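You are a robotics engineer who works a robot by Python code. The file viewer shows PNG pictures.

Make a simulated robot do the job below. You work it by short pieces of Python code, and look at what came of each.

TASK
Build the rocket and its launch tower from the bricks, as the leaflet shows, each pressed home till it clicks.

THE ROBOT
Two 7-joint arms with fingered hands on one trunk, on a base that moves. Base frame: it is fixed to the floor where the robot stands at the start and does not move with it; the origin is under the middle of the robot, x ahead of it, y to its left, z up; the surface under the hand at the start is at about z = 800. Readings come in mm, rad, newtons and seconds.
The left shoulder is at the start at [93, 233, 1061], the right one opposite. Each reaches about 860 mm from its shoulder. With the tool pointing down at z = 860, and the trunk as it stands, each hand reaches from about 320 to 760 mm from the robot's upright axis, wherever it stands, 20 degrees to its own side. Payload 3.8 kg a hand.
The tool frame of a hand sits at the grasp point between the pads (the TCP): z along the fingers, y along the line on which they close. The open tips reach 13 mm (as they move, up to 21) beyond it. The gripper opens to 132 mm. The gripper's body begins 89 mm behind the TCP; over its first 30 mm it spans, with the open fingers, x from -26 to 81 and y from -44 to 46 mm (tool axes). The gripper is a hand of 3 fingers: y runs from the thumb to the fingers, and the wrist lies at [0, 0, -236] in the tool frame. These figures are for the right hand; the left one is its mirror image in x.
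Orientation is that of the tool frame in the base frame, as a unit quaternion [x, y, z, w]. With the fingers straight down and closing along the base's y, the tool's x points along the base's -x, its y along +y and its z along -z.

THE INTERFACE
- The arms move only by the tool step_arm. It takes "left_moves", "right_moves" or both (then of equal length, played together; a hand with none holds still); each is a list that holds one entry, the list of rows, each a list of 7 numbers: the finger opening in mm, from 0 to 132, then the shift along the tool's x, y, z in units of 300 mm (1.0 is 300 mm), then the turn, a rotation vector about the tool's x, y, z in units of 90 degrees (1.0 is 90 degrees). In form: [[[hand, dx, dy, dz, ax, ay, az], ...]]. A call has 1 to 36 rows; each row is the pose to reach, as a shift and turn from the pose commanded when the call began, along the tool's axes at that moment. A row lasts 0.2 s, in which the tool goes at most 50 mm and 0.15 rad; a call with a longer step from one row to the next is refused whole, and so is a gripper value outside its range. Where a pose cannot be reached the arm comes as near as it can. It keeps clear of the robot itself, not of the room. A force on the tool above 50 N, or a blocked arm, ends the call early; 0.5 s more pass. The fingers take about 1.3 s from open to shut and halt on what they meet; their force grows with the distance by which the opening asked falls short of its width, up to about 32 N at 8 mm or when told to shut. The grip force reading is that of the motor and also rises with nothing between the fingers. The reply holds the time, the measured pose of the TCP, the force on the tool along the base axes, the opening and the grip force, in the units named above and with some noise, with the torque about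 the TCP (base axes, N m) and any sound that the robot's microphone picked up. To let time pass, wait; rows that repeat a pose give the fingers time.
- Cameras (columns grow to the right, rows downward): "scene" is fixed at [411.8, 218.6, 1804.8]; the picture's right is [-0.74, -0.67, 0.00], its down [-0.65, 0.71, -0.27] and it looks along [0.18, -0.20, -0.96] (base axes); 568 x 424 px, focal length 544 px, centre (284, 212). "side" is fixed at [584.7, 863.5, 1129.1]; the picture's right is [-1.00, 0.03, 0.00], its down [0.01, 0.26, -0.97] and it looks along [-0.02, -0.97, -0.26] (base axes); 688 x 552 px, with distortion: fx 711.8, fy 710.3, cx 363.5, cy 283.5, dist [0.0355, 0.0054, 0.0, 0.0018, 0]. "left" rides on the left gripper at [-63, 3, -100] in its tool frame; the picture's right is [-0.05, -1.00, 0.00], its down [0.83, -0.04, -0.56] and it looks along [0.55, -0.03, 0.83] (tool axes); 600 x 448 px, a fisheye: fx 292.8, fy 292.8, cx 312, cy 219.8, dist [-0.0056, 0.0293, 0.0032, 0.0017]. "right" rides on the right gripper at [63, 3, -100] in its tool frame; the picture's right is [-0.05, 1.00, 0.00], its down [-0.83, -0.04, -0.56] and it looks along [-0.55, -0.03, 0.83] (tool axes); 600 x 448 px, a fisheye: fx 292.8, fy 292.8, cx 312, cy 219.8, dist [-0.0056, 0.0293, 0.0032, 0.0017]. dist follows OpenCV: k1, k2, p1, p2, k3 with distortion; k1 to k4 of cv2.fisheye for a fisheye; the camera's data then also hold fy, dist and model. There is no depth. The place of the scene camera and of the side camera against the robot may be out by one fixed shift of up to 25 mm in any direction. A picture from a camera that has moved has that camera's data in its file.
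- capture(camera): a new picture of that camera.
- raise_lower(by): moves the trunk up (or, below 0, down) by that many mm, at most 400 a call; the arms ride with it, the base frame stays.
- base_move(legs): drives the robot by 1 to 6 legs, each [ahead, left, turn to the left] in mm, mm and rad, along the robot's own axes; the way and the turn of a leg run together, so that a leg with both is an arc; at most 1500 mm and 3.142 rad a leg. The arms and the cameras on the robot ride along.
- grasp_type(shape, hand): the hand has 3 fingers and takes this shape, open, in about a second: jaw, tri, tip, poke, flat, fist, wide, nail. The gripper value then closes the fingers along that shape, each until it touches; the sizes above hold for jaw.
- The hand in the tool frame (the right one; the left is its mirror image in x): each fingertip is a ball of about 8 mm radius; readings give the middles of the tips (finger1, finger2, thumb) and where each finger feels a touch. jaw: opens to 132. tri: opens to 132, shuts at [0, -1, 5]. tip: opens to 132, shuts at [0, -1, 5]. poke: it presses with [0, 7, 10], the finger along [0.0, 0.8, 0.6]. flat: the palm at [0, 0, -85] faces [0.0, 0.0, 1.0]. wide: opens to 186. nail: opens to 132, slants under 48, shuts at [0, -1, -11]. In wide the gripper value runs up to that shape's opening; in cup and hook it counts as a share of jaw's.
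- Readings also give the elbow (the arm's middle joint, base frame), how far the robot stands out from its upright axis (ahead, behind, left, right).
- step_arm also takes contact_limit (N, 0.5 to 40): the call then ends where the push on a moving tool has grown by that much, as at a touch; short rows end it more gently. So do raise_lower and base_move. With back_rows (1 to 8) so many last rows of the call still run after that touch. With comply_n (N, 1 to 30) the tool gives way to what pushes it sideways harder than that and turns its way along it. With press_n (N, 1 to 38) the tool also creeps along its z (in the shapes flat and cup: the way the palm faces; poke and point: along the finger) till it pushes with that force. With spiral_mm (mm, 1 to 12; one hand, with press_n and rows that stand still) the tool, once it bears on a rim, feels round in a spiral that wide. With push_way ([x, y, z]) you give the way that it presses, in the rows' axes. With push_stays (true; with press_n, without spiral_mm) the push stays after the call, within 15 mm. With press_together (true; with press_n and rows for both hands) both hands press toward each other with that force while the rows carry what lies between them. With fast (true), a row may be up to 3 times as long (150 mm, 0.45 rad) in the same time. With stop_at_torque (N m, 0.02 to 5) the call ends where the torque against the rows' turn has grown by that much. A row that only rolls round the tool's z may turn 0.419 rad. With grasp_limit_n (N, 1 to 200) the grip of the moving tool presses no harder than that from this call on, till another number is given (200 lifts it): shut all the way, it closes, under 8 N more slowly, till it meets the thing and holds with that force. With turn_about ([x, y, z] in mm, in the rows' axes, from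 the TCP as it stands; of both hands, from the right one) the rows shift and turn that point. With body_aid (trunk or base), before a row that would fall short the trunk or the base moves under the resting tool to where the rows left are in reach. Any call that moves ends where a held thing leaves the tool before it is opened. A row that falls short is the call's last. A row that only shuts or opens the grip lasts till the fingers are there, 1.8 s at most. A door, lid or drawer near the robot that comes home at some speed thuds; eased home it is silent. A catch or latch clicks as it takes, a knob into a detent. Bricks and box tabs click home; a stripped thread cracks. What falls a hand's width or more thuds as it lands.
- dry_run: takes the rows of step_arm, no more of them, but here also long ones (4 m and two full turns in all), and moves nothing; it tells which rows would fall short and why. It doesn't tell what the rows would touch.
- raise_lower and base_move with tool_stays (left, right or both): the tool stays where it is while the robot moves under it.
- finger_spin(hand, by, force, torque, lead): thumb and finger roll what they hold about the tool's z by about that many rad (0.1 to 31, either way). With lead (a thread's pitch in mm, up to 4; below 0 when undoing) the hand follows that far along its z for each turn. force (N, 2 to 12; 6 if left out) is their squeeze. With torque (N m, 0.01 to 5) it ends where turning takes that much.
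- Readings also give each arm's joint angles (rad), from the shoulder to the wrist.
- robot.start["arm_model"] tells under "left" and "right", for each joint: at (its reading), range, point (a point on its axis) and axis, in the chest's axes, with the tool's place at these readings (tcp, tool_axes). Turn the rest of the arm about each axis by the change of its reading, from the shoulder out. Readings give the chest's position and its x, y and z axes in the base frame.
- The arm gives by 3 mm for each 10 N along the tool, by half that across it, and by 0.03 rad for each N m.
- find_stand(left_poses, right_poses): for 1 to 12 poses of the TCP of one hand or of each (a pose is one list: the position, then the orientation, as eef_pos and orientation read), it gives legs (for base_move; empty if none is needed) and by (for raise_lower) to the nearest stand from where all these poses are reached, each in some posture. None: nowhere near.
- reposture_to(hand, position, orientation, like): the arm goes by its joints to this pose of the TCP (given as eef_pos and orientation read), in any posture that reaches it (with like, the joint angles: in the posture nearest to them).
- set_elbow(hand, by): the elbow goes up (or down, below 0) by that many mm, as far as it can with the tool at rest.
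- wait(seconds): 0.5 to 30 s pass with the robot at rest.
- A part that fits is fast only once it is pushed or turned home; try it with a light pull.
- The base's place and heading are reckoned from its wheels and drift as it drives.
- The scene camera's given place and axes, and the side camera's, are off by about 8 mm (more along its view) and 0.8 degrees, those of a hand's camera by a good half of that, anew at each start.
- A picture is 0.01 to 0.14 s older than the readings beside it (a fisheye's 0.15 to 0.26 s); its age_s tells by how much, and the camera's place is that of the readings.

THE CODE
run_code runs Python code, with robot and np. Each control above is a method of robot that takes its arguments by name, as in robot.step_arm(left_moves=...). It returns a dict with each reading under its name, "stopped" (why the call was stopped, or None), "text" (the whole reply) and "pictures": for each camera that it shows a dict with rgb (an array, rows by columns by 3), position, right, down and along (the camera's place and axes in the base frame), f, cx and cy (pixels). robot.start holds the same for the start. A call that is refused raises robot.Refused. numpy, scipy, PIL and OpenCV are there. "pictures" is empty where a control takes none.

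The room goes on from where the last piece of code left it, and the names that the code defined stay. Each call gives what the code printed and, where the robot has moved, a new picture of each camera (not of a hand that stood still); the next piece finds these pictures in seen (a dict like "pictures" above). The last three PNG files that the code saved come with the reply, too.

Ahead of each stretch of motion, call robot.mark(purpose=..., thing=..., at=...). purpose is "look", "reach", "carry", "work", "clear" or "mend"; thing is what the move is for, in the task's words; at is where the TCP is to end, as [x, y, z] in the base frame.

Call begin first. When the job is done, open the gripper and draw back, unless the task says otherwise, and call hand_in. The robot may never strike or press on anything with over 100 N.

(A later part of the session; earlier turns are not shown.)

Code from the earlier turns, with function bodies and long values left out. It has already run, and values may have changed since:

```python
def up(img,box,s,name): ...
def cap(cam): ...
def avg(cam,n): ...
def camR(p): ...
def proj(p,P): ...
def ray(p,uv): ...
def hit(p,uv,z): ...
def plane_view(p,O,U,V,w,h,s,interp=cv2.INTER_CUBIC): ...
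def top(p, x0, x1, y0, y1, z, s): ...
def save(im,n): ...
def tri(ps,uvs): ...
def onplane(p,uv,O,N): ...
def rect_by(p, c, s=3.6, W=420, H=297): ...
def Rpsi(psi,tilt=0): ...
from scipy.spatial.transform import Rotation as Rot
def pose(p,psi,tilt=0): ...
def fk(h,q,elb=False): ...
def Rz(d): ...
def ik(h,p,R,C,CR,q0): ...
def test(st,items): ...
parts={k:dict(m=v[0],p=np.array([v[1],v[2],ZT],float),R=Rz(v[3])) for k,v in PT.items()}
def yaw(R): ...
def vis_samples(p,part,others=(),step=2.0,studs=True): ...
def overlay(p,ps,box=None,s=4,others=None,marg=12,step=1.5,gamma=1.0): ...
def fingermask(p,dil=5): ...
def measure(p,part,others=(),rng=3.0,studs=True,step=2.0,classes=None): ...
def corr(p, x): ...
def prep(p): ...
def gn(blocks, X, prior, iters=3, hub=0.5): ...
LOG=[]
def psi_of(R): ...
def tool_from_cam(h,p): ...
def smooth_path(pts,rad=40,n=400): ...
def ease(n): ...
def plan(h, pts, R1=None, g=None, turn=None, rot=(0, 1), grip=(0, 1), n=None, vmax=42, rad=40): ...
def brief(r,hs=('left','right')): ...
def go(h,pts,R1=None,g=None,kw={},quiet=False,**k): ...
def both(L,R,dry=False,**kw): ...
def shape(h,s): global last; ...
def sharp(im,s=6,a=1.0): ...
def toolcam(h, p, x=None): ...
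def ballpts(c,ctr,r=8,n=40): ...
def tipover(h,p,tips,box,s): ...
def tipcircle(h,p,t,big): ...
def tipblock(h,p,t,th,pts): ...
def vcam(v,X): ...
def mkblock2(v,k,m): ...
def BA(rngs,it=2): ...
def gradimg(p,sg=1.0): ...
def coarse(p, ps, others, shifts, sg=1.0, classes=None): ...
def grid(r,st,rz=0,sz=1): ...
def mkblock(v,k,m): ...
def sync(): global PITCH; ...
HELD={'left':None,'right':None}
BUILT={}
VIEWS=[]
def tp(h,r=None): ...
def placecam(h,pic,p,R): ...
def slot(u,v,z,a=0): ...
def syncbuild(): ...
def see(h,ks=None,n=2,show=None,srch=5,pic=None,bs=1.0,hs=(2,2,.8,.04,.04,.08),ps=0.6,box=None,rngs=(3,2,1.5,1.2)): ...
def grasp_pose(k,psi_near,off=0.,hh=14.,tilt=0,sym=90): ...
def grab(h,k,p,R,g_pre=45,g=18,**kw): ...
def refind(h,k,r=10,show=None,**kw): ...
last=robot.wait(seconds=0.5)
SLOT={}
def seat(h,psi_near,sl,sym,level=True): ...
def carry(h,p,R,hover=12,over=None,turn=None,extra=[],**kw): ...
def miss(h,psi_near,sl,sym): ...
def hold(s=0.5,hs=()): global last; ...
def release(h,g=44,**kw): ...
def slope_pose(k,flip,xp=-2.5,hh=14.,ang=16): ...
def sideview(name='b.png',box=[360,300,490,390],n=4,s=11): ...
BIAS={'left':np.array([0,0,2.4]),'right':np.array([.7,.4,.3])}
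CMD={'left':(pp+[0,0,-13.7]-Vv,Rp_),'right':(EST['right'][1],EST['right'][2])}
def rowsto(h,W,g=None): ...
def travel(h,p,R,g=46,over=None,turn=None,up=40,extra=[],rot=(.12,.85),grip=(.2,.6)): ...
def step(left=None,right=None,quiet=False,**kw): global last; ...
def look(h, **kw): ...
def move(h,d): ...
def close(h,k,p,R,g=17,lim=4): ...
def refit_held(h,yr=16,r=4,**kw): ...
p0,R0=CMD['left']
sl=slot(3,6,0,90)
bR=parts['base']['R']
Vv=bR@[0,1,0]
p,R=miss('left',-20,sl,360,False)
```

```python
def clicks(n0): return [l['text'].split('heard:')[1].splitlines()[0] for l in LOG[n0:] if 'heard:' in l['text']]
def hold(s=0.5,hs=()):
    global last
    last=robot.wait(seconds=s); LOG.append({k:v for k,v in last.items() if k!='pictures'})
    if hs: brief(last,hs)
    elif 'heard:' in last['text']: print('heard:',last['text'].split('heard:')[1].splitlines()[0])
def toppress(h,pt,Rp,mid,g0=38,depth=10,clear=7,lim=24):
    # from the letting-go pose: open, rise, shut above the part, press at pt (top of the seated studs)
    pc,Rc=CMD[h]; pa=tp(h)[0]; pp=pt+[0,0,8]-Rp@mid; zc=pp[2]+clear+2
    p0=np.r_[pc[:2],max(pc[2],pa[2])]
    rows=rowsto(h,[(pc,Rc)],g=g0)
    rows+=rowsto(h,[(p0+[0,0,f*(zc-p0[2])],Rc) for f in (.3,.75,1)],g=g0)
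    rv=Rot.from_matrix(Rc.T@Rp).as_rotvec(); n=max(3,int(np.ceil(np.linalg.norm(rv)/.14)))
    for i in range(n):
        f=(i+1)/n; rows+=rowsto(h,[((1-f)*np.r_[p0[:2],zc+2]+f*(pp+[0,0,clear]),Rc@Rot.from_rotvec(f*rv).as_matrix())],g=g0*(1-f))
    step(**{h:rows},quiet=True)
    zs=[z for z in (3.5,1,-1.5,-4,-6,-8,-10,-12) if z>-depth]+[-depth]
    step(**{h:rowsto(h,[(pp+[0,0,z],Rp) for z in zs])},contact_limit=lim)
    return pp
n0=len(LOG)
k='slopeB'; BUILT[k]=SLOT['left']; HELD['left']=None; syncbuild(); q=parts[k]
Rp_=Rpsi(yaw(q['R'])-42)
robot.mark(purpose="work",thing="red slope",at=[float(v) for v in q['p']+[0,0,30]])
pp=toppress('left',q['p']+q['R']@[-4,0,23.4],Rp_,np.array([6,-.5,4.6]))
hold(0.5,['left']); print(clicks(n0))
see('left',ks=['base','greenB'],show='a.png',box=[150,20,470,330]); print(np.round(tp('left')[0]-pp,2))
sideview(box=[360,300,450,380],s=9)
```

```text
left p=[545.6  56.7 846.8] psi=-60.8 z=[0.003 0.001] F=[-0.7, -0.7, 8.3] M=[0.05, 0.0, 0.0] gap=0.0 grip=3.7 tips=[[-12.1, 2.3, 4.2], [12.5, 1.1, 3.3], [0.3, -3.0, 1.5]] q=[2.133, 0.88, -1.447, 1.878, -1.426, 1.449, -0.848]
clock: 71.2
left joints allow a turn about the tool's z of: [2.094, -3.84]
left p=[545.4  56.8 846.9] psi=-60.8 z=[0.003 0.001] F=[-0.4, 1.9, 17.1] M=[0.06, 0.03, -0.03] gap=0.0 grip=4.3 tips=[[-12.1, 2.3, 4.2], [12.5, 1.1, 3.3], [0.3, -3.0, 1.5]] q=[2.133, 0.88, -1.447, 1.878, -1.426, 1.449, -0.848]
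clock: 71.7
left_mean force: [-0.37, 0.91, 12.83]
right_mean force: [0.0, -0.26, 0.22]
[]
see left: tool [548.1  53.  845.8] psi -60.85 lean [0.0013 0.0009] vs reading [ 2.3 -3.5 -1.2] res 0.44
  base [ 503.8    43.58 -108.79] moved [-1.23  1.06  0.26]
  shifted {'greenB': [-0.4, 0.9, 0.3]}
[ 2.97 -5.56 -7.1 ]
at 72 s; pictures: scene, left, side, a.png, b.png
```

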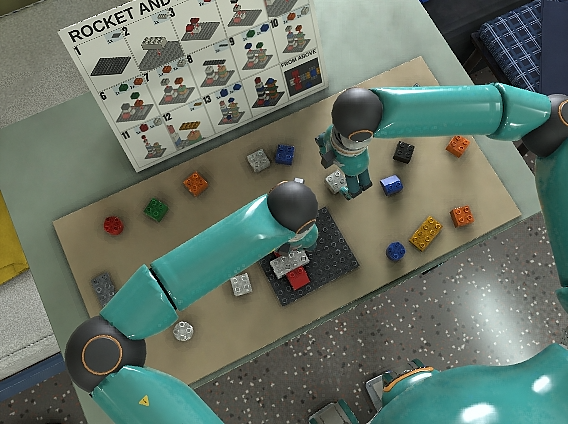

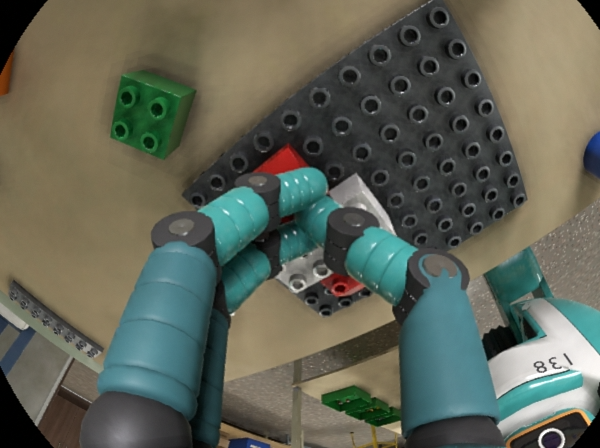

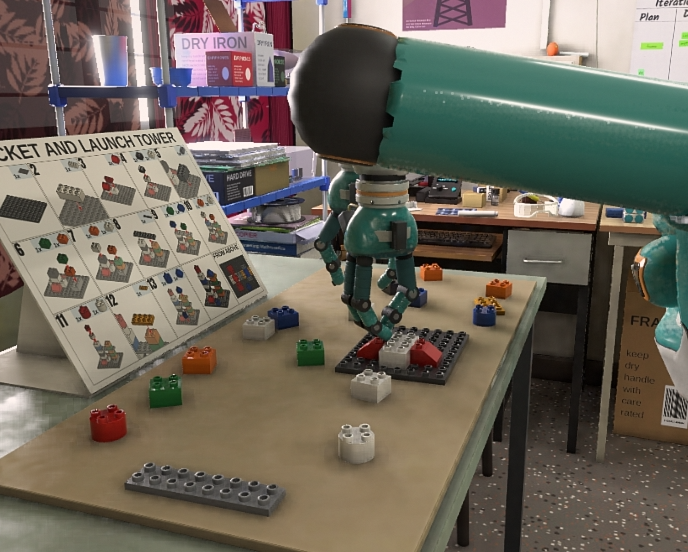

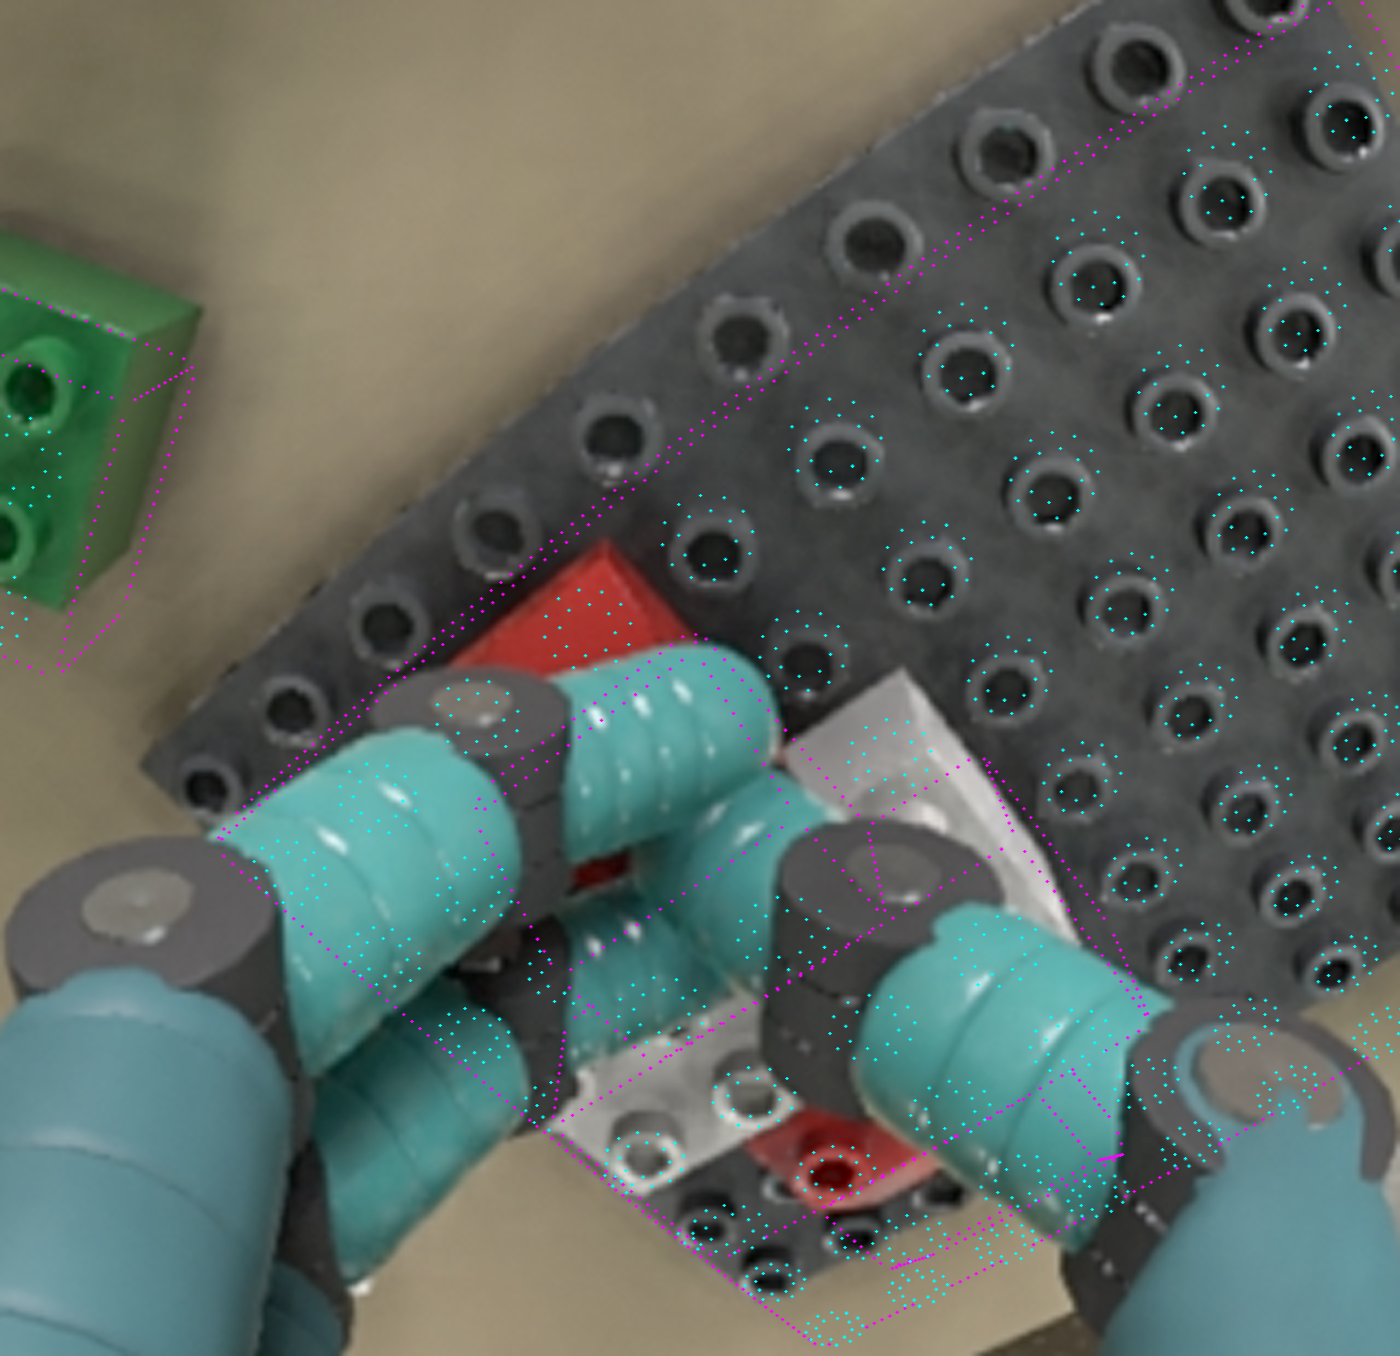

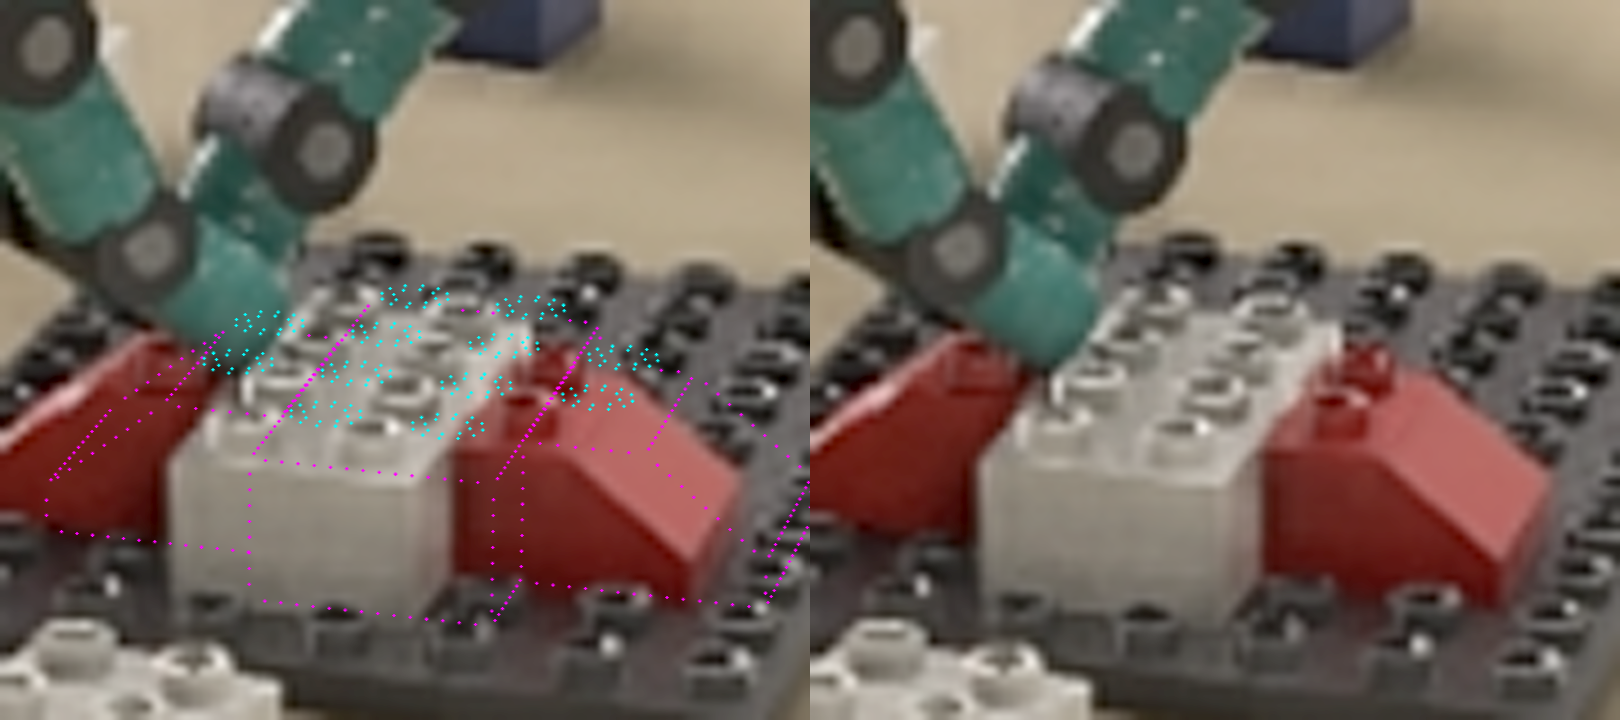

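```python
def rebase(h,r=14,yr=8,ystep=1.0,**kw):
    v=VIEWS[-1]; assert v['h']==h; pic=v['pic']; cam=placecam(h,pic,v['p0']+BIAS[h],v['R0']); b=parts['base']; p0=b['p'].copy(); a0=yaw(b['R']); best=None
    for a in np.arange(-yr,yr+.1,ystep):
        b['p']=p0.copy(); b['R']=Rz(a0+a); syncbuild(); ps=[parts[k] for k in ['base']+list(BUILT)]
        s_,sc=coarse(cam,ps,ps,grid(r,1.0),sg=1.5,classes=[0,1,4])
        if best is None or sc>best[0]: best=(sc,a,s_)
    print('rebase',round(best[0],2),best[1],best[2]); b['p']=p0+best[2]; b['R']=Rz(a0+best[1]); syncbuild()
    return see(h,pic=pic,bs=2,srch=2.4,**kw)
parts['greenB']['p'],parts['greenB']['R']=VIEWS[-2]['poses']['greenB']
parts['base']['p'],parts['base']['R']=VIEWS[-2]['poses']['base']; old=parts['base']['p'].copy()
rebase('left',show='a.png',box=[100,0,560,340]); print(parts['base']['p']-old)
q=parts['slopeB']; p,R=tp('left')
print('tips in slope',np.round([q['R'].T@(p+R@t-q['p']) for t in last['left_fingertips']],1))
for l in LOG[-3:]: print(l['clock'],l['left_eef_pos'],l['left_ft_force'],l['left_fingertips'])
sideview(box=[350,300,450,380],s=8)
```

```text
rebase 2.27 0.0 [9. 2. 0.]
see left: tool [545.8  57.3 848.7] psi -60.80 lean [0.0022 0.0004] vs reading [0.1 0.9 1.7] res 0.28
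  base [ 514.47   45.29 -109.23] moved [ 0.44  0.77 -0.19]
[9.4391212  2.77051918 0.        ]
tips in slope [[  4.4 -16.5  27.6]
 [-14.8  -1.   28.4]
 [ -8.4 -12.2  30.2]]
69.6 [546.5, 58.6, 858.0] [-0.8, 0.6, 0.3] [[-11.9, 9.7, 5.0], [12.2, 9.6, 5.1], [-0.2, -10.9, 4.2]]
71.2 [545.6, 56.7, 846.8] [-0.7, -0.7, 8.3] [[-12.1, 2.3, 4.2], [12.5, 1.1, 3.3], [0.3, -3.0, 1.5]]
71.7 [545.4, 56.8, 846.9] [-0.4, 1.9, 17.1] [[-12.1, 2.3, 4.2], [12.5, 1.1, 3.3], [0.3, -3.0, 1.5]]
at 72 s; pictures: a.png, b.png
```

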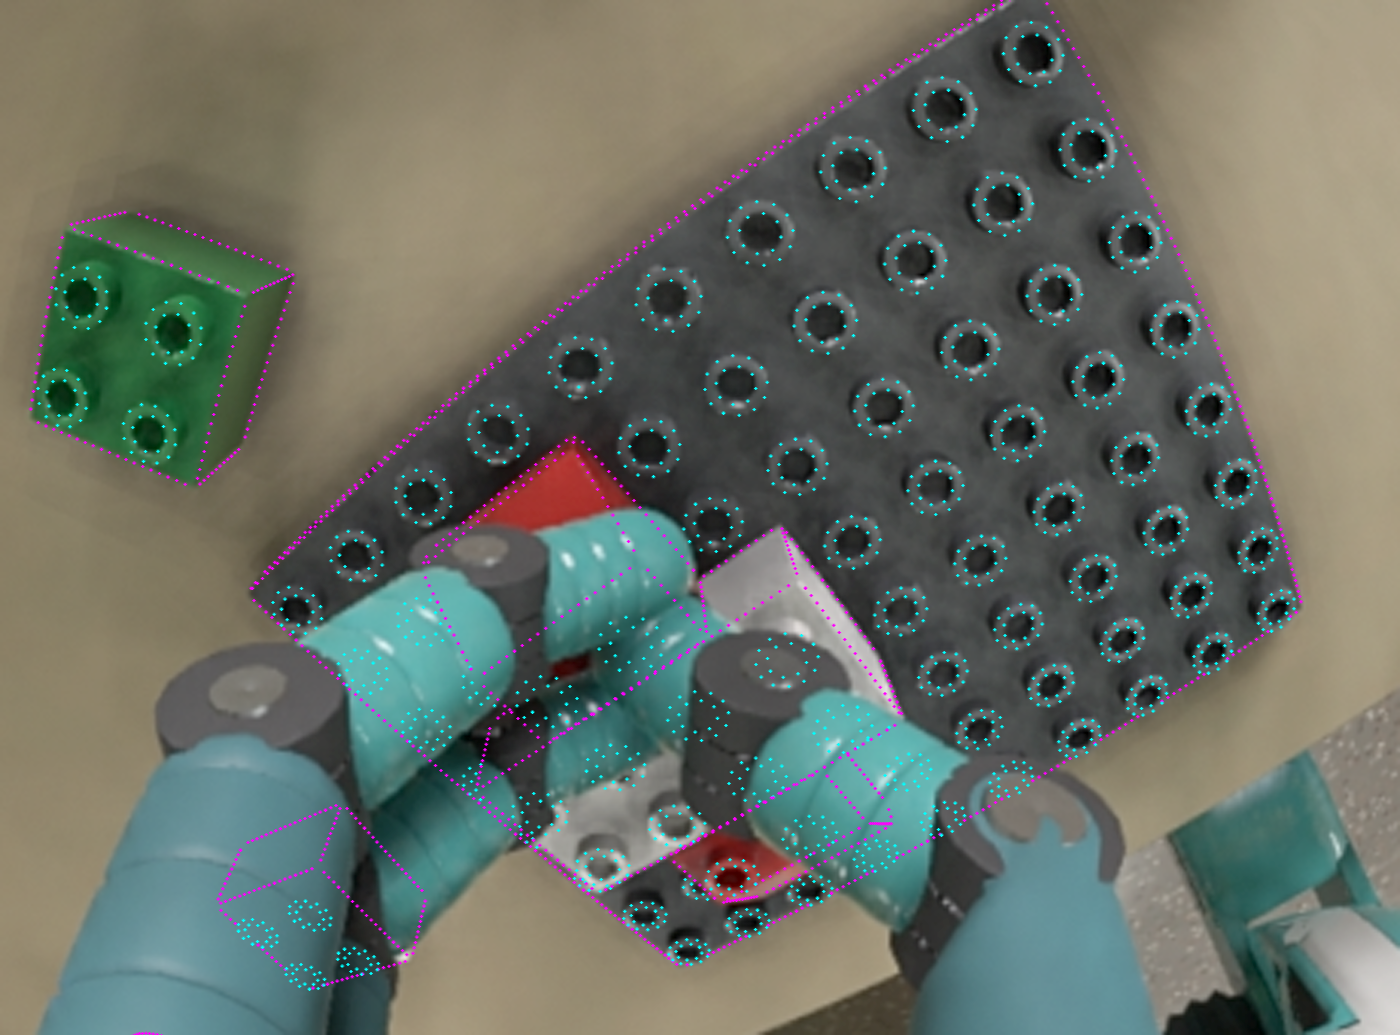

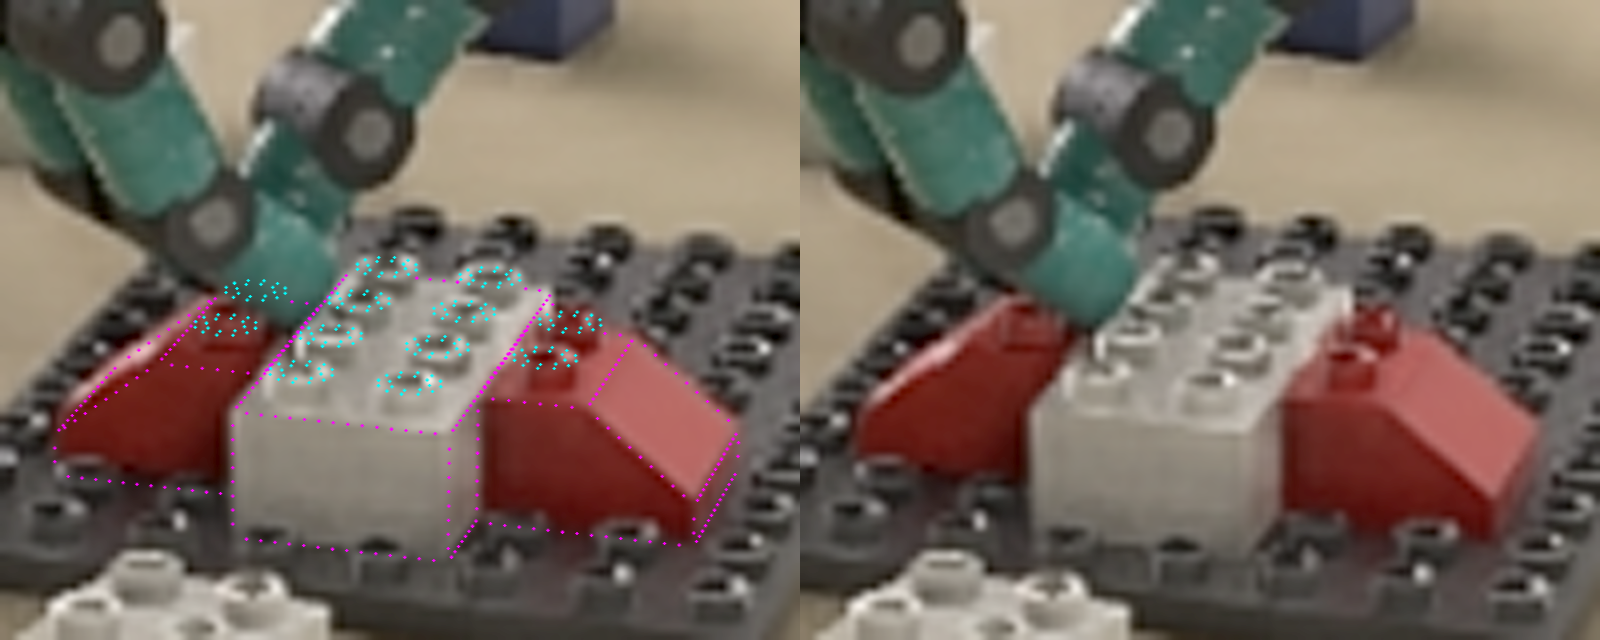

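```python
n0=len(LOG); q=parts['slopeB']; Rp_=Rpsi(yaw(q['R'])-50)
pp=q['p']+q['R']@[-3.5,0,23.4]+[0,0,8]-Rp_@[6,-.3,4.6]
pc,Rc=CMD['left']
robot.mark(purpose="mend",thing="red slope",at=[float(v) for v in pp])
step(left=rowsto('left',[(pc+[0,0,7],Rc),(np.r_[pc[:2],pp[2]+4],Rc),(np.r_[pc[:2],pp[2]+6]*.6+.4*(pp+[0,0,6]),Rpsi(psi_of(Rc)-4)),(pp+[0,0,5],Rp_)]))
hold()
look('left',show='a.png',box=[100,0,560,340],bs=3,srch=5)
pp=q['p']+q['R']@[-3.5,0,23.4]+[0,0,8]-Rp_@[6,-.3,4.6]; print(np.round(tp('left')[0]-pp,1))
sideview(box=[350,300,450,380],s=8)
```

```text
left p=[554.5  59.7 857.3] psi=-69.2 z=[ 0.006 -0.002] F=[0.1, 0.0, -0.1] M=[0.0, 0.0, 0.0] gap=0.0 grip=3.9 tips=[[-12.1, 2.3, 4.2], [11.9, 1.8, 3.3], [-0.3, -2.8, 3.4]] q=[2.135, 0.894, -1.424, 1.861, -1.415, 1.473, -1.021]
clock: 72.9
left joints allow a turn about the tool's z of: [1.92, -4.538]
see left: tool [554.4  59.5 858.7] psi -69.16 lean [ 0.0068 -0.0004] vs reading [0.1 0.  1.7] res 0.25
  base [ 515.31   45.71 -109.22] moved [0.85 0.42 0.01]
  vs commanded [ 0.3 -1.   0.8] [-0.02 -0.39  0.07]
[-0.6 -1.5  5.8]
at 78 s; pictures: scene, left, side, a.png, b.png
```

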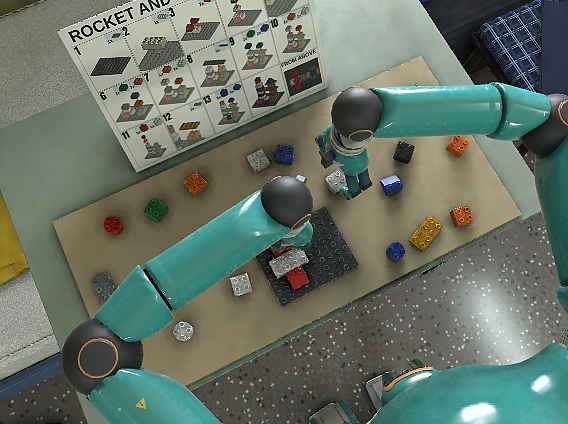

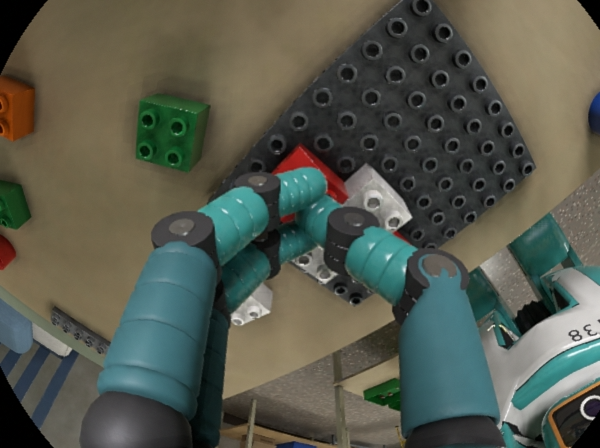

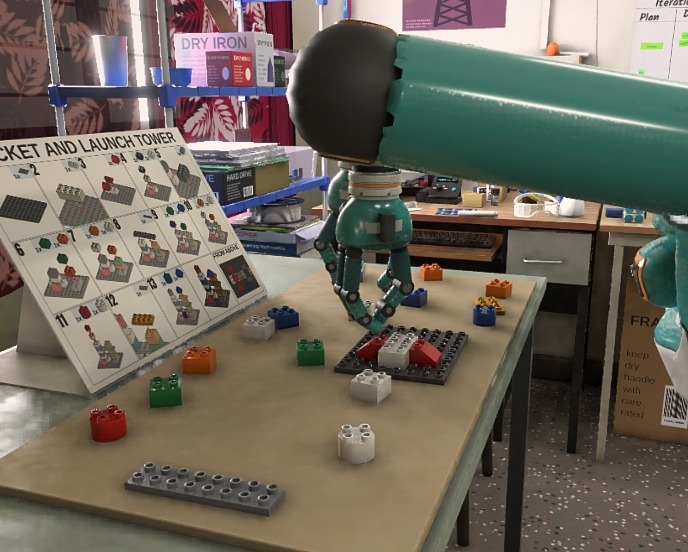

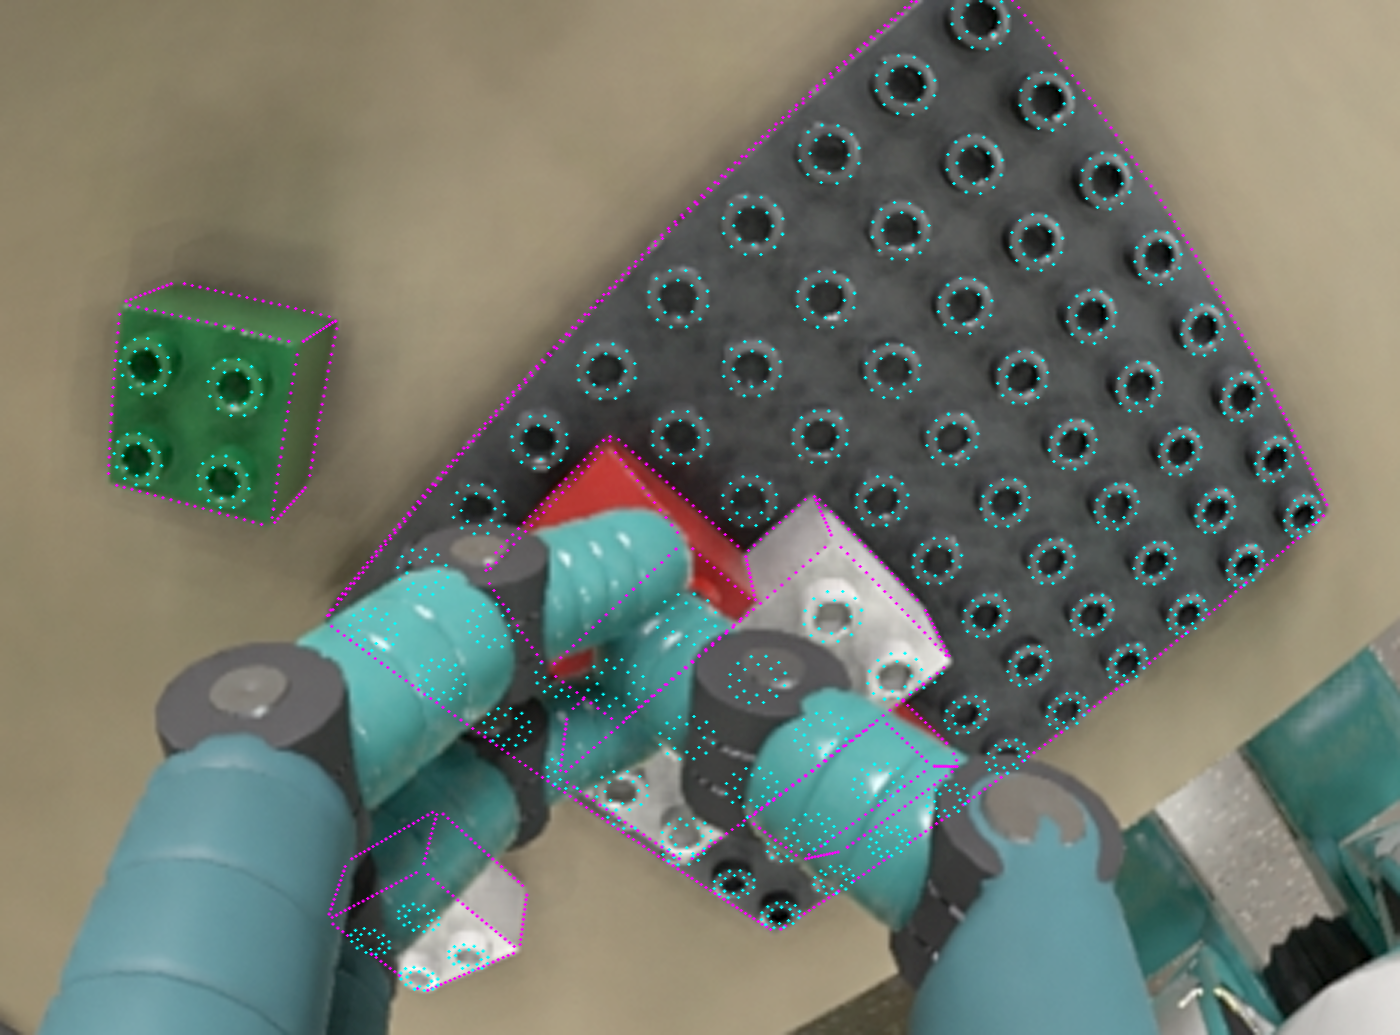

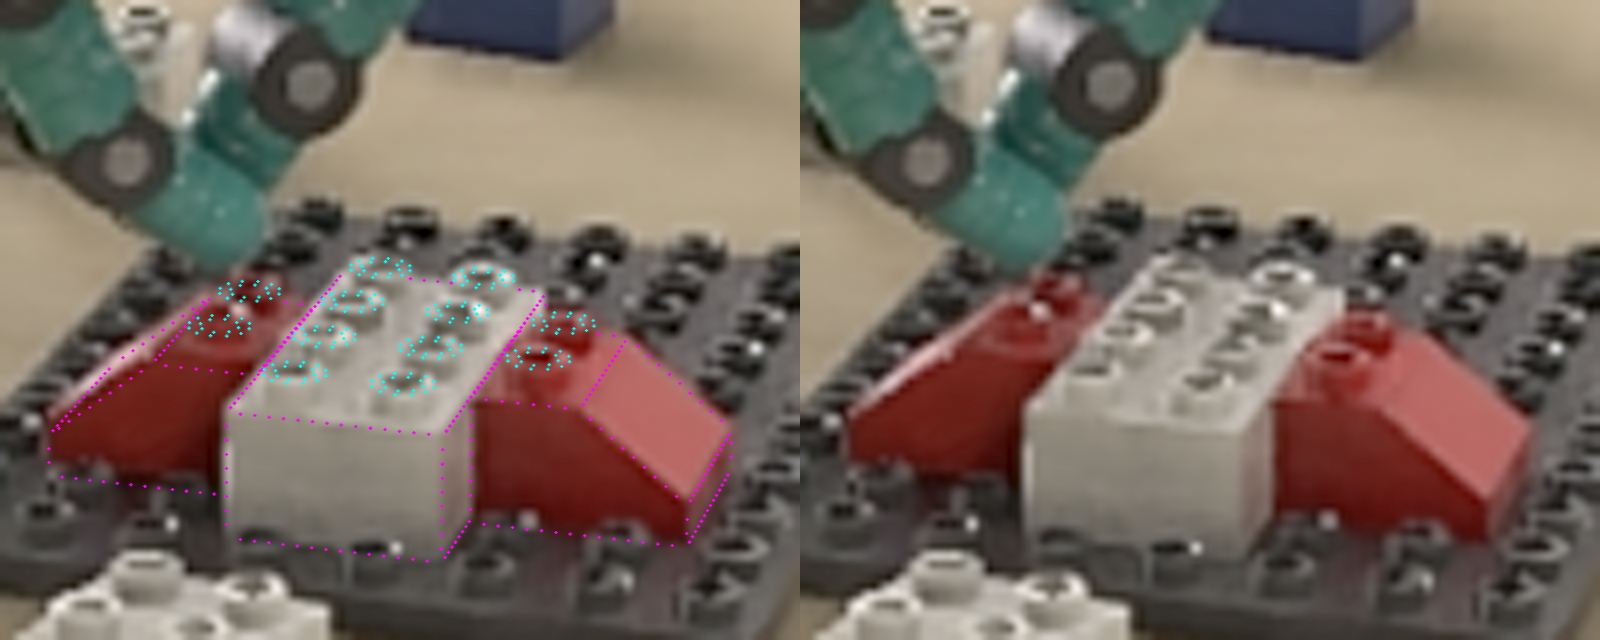

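```python
n0=len(LOG)
robot.mark(purpose="work",thing="red slope",at=[float(v) for v in pp])
step(left=rowsto('left',[(pp+[0,0,z],Rp_) for z in (2.5,0,-2.5,-5,-7.5,-9.5,-11)]),contact_limit=24)
hold(0.5,['left']); print(clicks(n0))
see('left',show='a.png',box=[100,0,560,340],bs=3,srch=5)
q=parts['slopeB']; p,R=tp('left')
print('tips in slope',np.round([q['R'].T@(p+R@t-q['p']) for t in last['left_fingertips']],1))
sideview(box=[350,300,450,380],s=8)
```

```text
left p=[556.1  62.2 846.8] psi=-69.2 z=[-0.005  0.003] F=[4.4, 2.9, 17.2] M=[0.2, 0.04, -0.02] gap=0.0 grip=3.7 tips=[[-12.1, 2.3, 4.2], [12.3, -0.1, 1.8], [0.0, -2.2, 1.7]] q=[2.114, 0.894, -1.429, 1.854, -1.428, 1.466, -1.033]
clock: 81.0
left_touch: [-, [11.6, -2.0, 8.5], [1.8, -5.2, 6.8]]
left joints allow a turn about the tool's z of: [1.92, -4.014]
heard: click
left p=[556.   62.1 846.8] psi=-69.2 z=[-0.005  0.003] F=[4.7, 2.8, 17.3] M=[0.16, 0.07, -0.06] gap=0.0 grip=3.9 tips=[[-12.1, 2.3, 4.2], [12.3, -0.1, 1.8], [0.0, -2.2, 1.7]] q=[2.114, 0.894, -1.429, 1.854, -1.428, 1.466, -1.033]
clock: 81.5
left_mean force: [4.17, 3.37, 17.2]
left_touch: [-, [12.2, -1.8, 7.8], [1.1, -5.4, 7.5]]
right_mean force: [-0.29, -0.24, 0.06]
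[' click']
see left: tool [556.9  61.7 849.3] psi -69.16 lean [-0.0028  0.0029] vs reading [ 0.6 -0.   2.1] res 0.25
  base [ 514.79   45.39 -109.21] moved [-0.52 -0.32  0.01]
tips in slope [[ 12.1 -10.4  28.1]
 [ -5.5   6.7  30.6]
 [  0.9  -4.   30.7]]
at 82 s; pictures: scene, left, side, a.png, b.png
```

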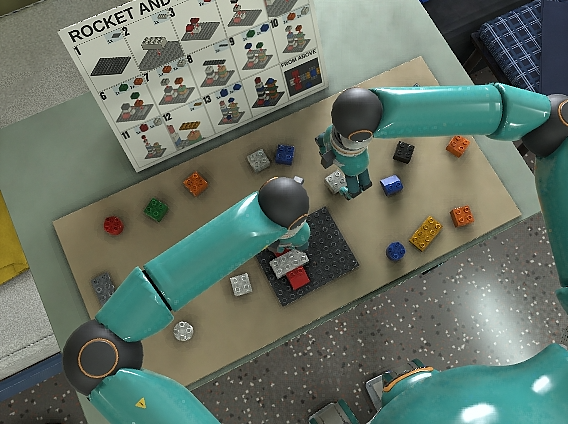

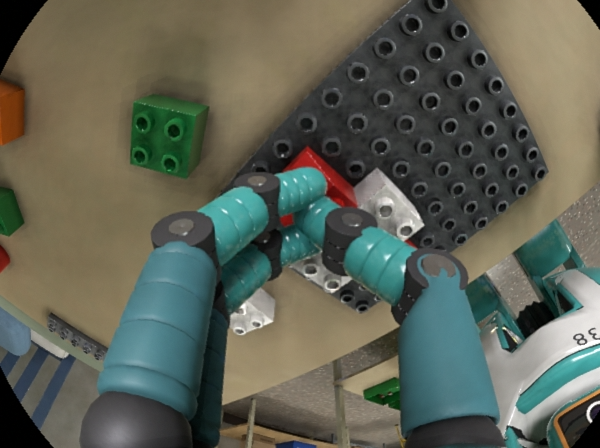

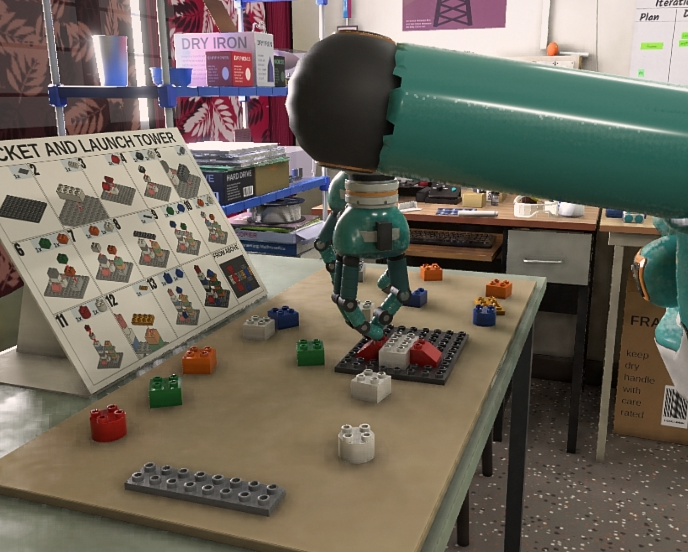

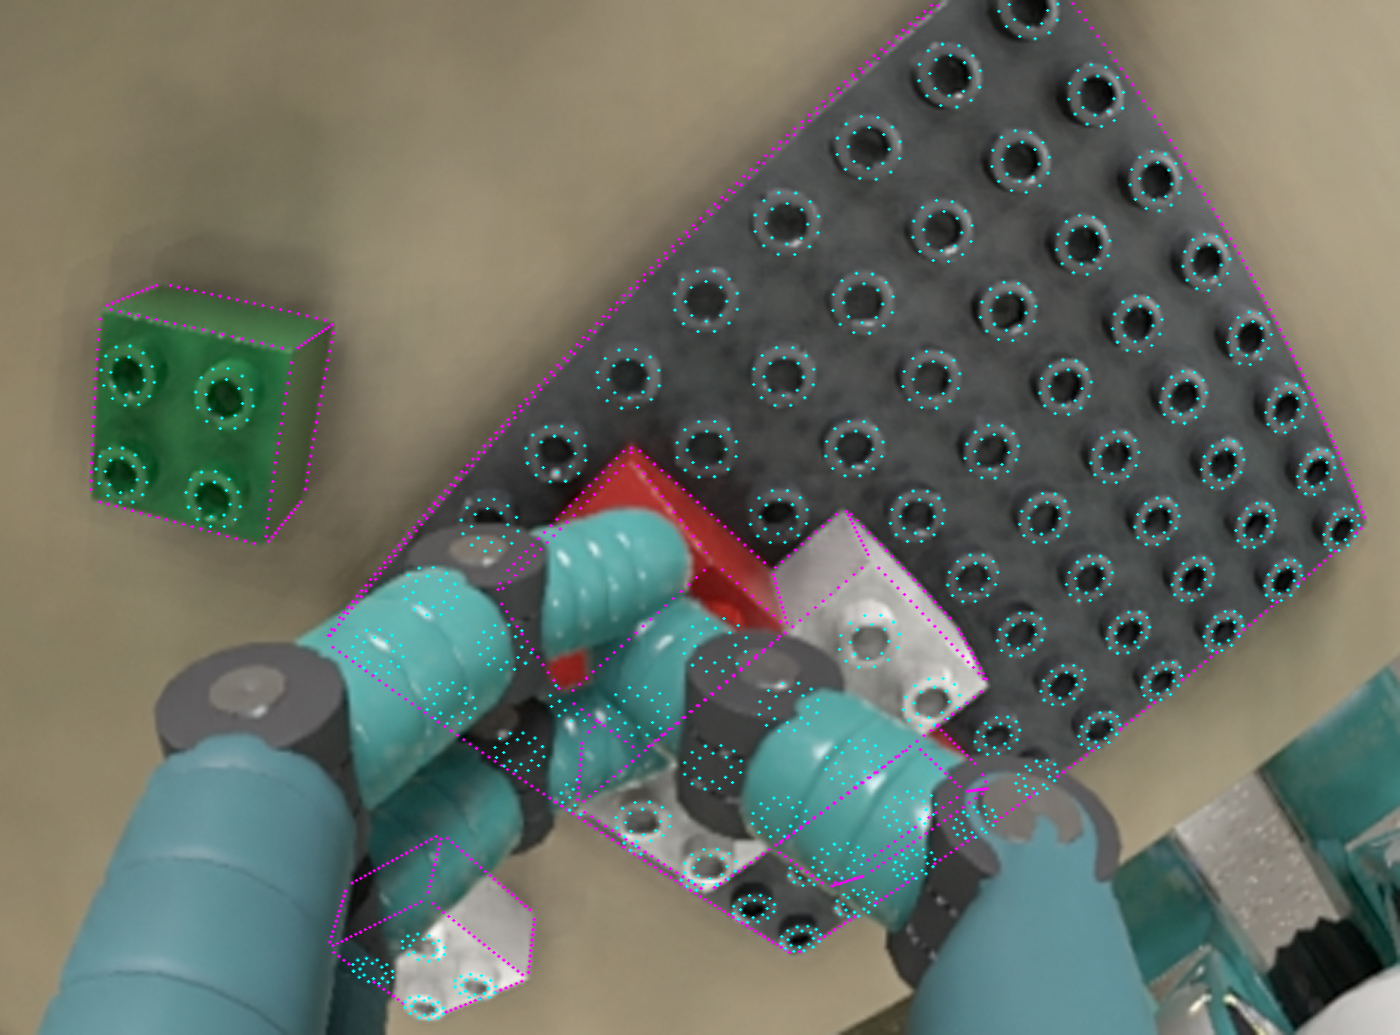

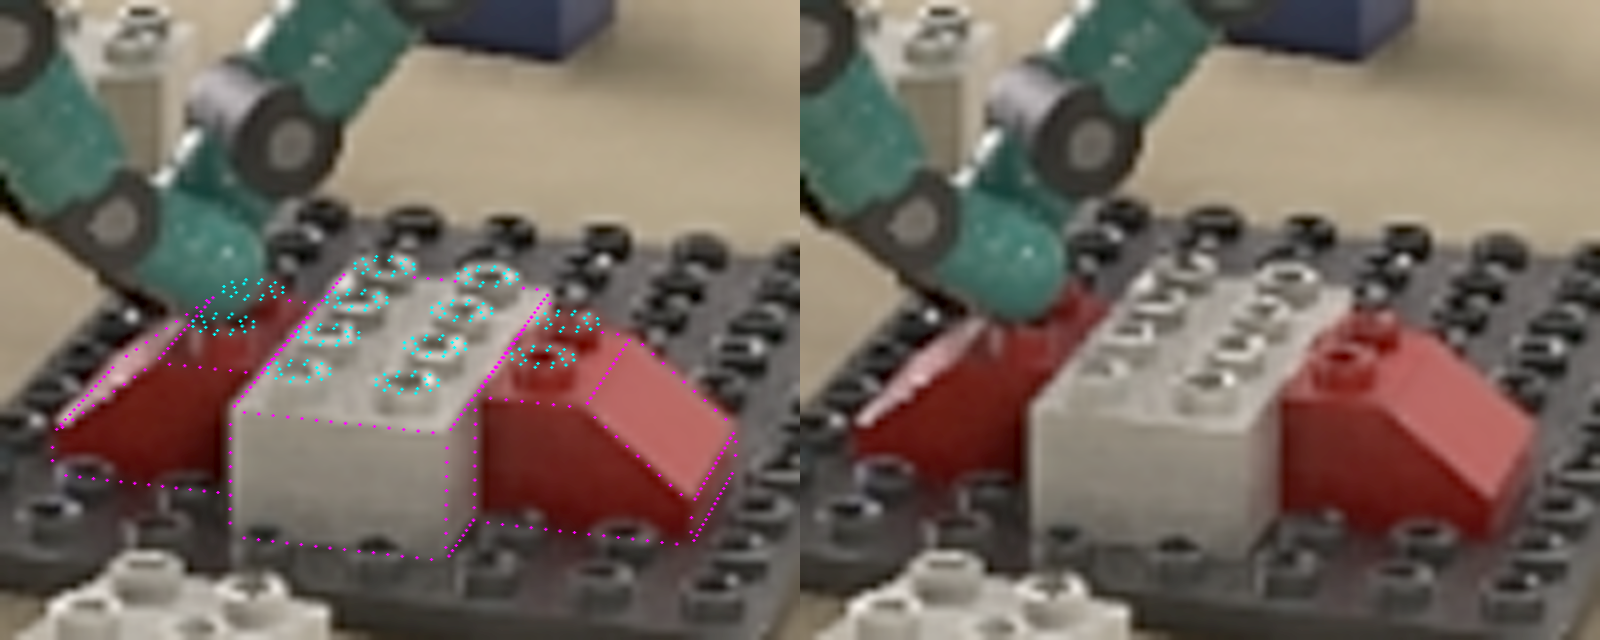

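```python
look('right')
pr,Rr=grasp_pose('whiteA',77,hh=14.3)
robot.mark(purpose="reach",thing="white 2x2 brick",at=[float(v) for v in pr])
pc=CMD['left'][0]
both(dict(pts=[np.r_[pc[:2],895],[655,250,905]],R1=Rpsi(4),g=46,rot=(.2,1),grip=(.25,.9),rad=45),dict(pts=[pr+[0,0,20],pr],R1=Rr,g=44,rot=(0,.5),rad=12))
hold()
look('right',show='a.png',box=[180,80,440,280]); pr,Rr=grasp_pose('whiteA',77,hh=14.3); print(np.round(Rr.T@(pr-tp('right')[0]),2),psi_of(Rr)-psi_of(tp('right')[1]))
close('right','whiteA',pr,Rr,g=17,lim=5)
hold(0.5,['right'])
see('right',show='b.png',box=[220,100,420,280],hs=(2,2,1.5,.05,.05,.1))
```

```text
see right: tool [565.7 -97.1 870.9] psi 77.95 lean [-0.0029  0.004 ] vs reading [0.2 0.4 0.4] res 0.29
  base [ 514.92   45.39 -109.26] moved [ 0.12 -0.   -0.05]
  vs commanded [-0.6 -0.1 -0.2] [0.02 0.05 0.06]
left p=[655.6 250.4 901.8] psi=3.9 z=[-0.     0.002] F=[-0.1, -0.2, -0.2] M=[-0.04, 0.02, -0.01] gap=46.2 grip=0.0 tips=[[-11.7, 31.2, 5.1], [12.3, 31.3, 5.5], [0.6, -31.2, 4.3]] q=[2.142, 1.435, -1.473, 1.868, -1.314, 1.527, -0.279]
right p=[565.4 -99.9 829.3] psi=77.8 z=[ 0.005 -0.003] F=[0.2, -0.5, 0.5] M=[0.01, 0.01, 0.0] gap=44.5 grip=0.1 tips=[[12.0, 31.5, 5.0], [-11.2, 29.8, 5.1], [-0.4, -31.4, 3.9]] q=[1.848, 0.906, -1.147, 1.689, 1.531, -1.644, -2.075]
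clock: 84.6
left joints allow a turn about the tool's z of: [2.618, -3.316]
right joints allow a turn about the tool's z of: [5.061, -0.873]
see right: tool [565.4 -99.3 830. ] psi 77.84 lean [ 0.0045 -0.0027] vs reading [ 0.4 -0.   0.8] res 0.31
  base [ 514.59   45.39 -109.41] moved [-0.32 -0.   -0.15]
  vs commanded [ 0.6 -0.6  0.2] [-0.16 -0.26 -0.04]
[-0.47  0.87  0.24] -0.02106932293284558
right p=[564.3 -99.1 830.8] psi=77.8 z=[-0.001  0.002] F=[-1.7, 0.4, 5.8] M=[0.0, 0.16, 0.01] gap=22.8 grip=5.2 tips=[[12.3, 20.4, 5.1], [-12.1, 19.8, 4.7], [0.4, -20.0, 4.5]] q=[1.848, 0.906, -1.143, 1.686, 1.541, -1.648, -2.077]
clock: 86.3
right joints allow a turn about the tool's z of: [5.061, -0.873]
right p=[564.4 -99.4 830.3] psi=77.8 z=[-0.001  0.002] F=[-0.9, -0.7, 1.8] M=[-0.01, 0.0, 0.03] gap=22.9 grip=4.4 tips=[[12.3, 20.4, 5.1], [-12.1, 19.8, 4.7], [0.4, -20.0, 4.5]] q=[1.848, 0.906, -1.143, 1.684, 1.541, -1.648, -2.079]
clock: 86.8
left_mean force: [-0.21, -0.3, 0.28]
right_mean force: [-1.1, 0.13, 3.3]
right_touch: [[11.5, 16.9, 4.6], [-12.8, 16.5, 4.5], [-0.3, -15.4, 4.0]]
see right: tool [564.2 -98.5 831.6] psi 77.89 lean [-0.0024  0.003 ] vs reading [0.1 0.6 1.8] res 0.30
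  base [ 514.55   45.41 -109.41] moved [-0.04  0.03 -0.  ]
  held whiteA at [ 0.2   0.83 20.96] change [-0.01  1.3   1.66] [ 0.23  0.91 -1.88] sd [0.32 0.16 0.57] [1.04 0.74 0.71] up-in-world [0.002 0.013]
at 87 s; pictures: scene, right, left, side, a.png, b.png
```

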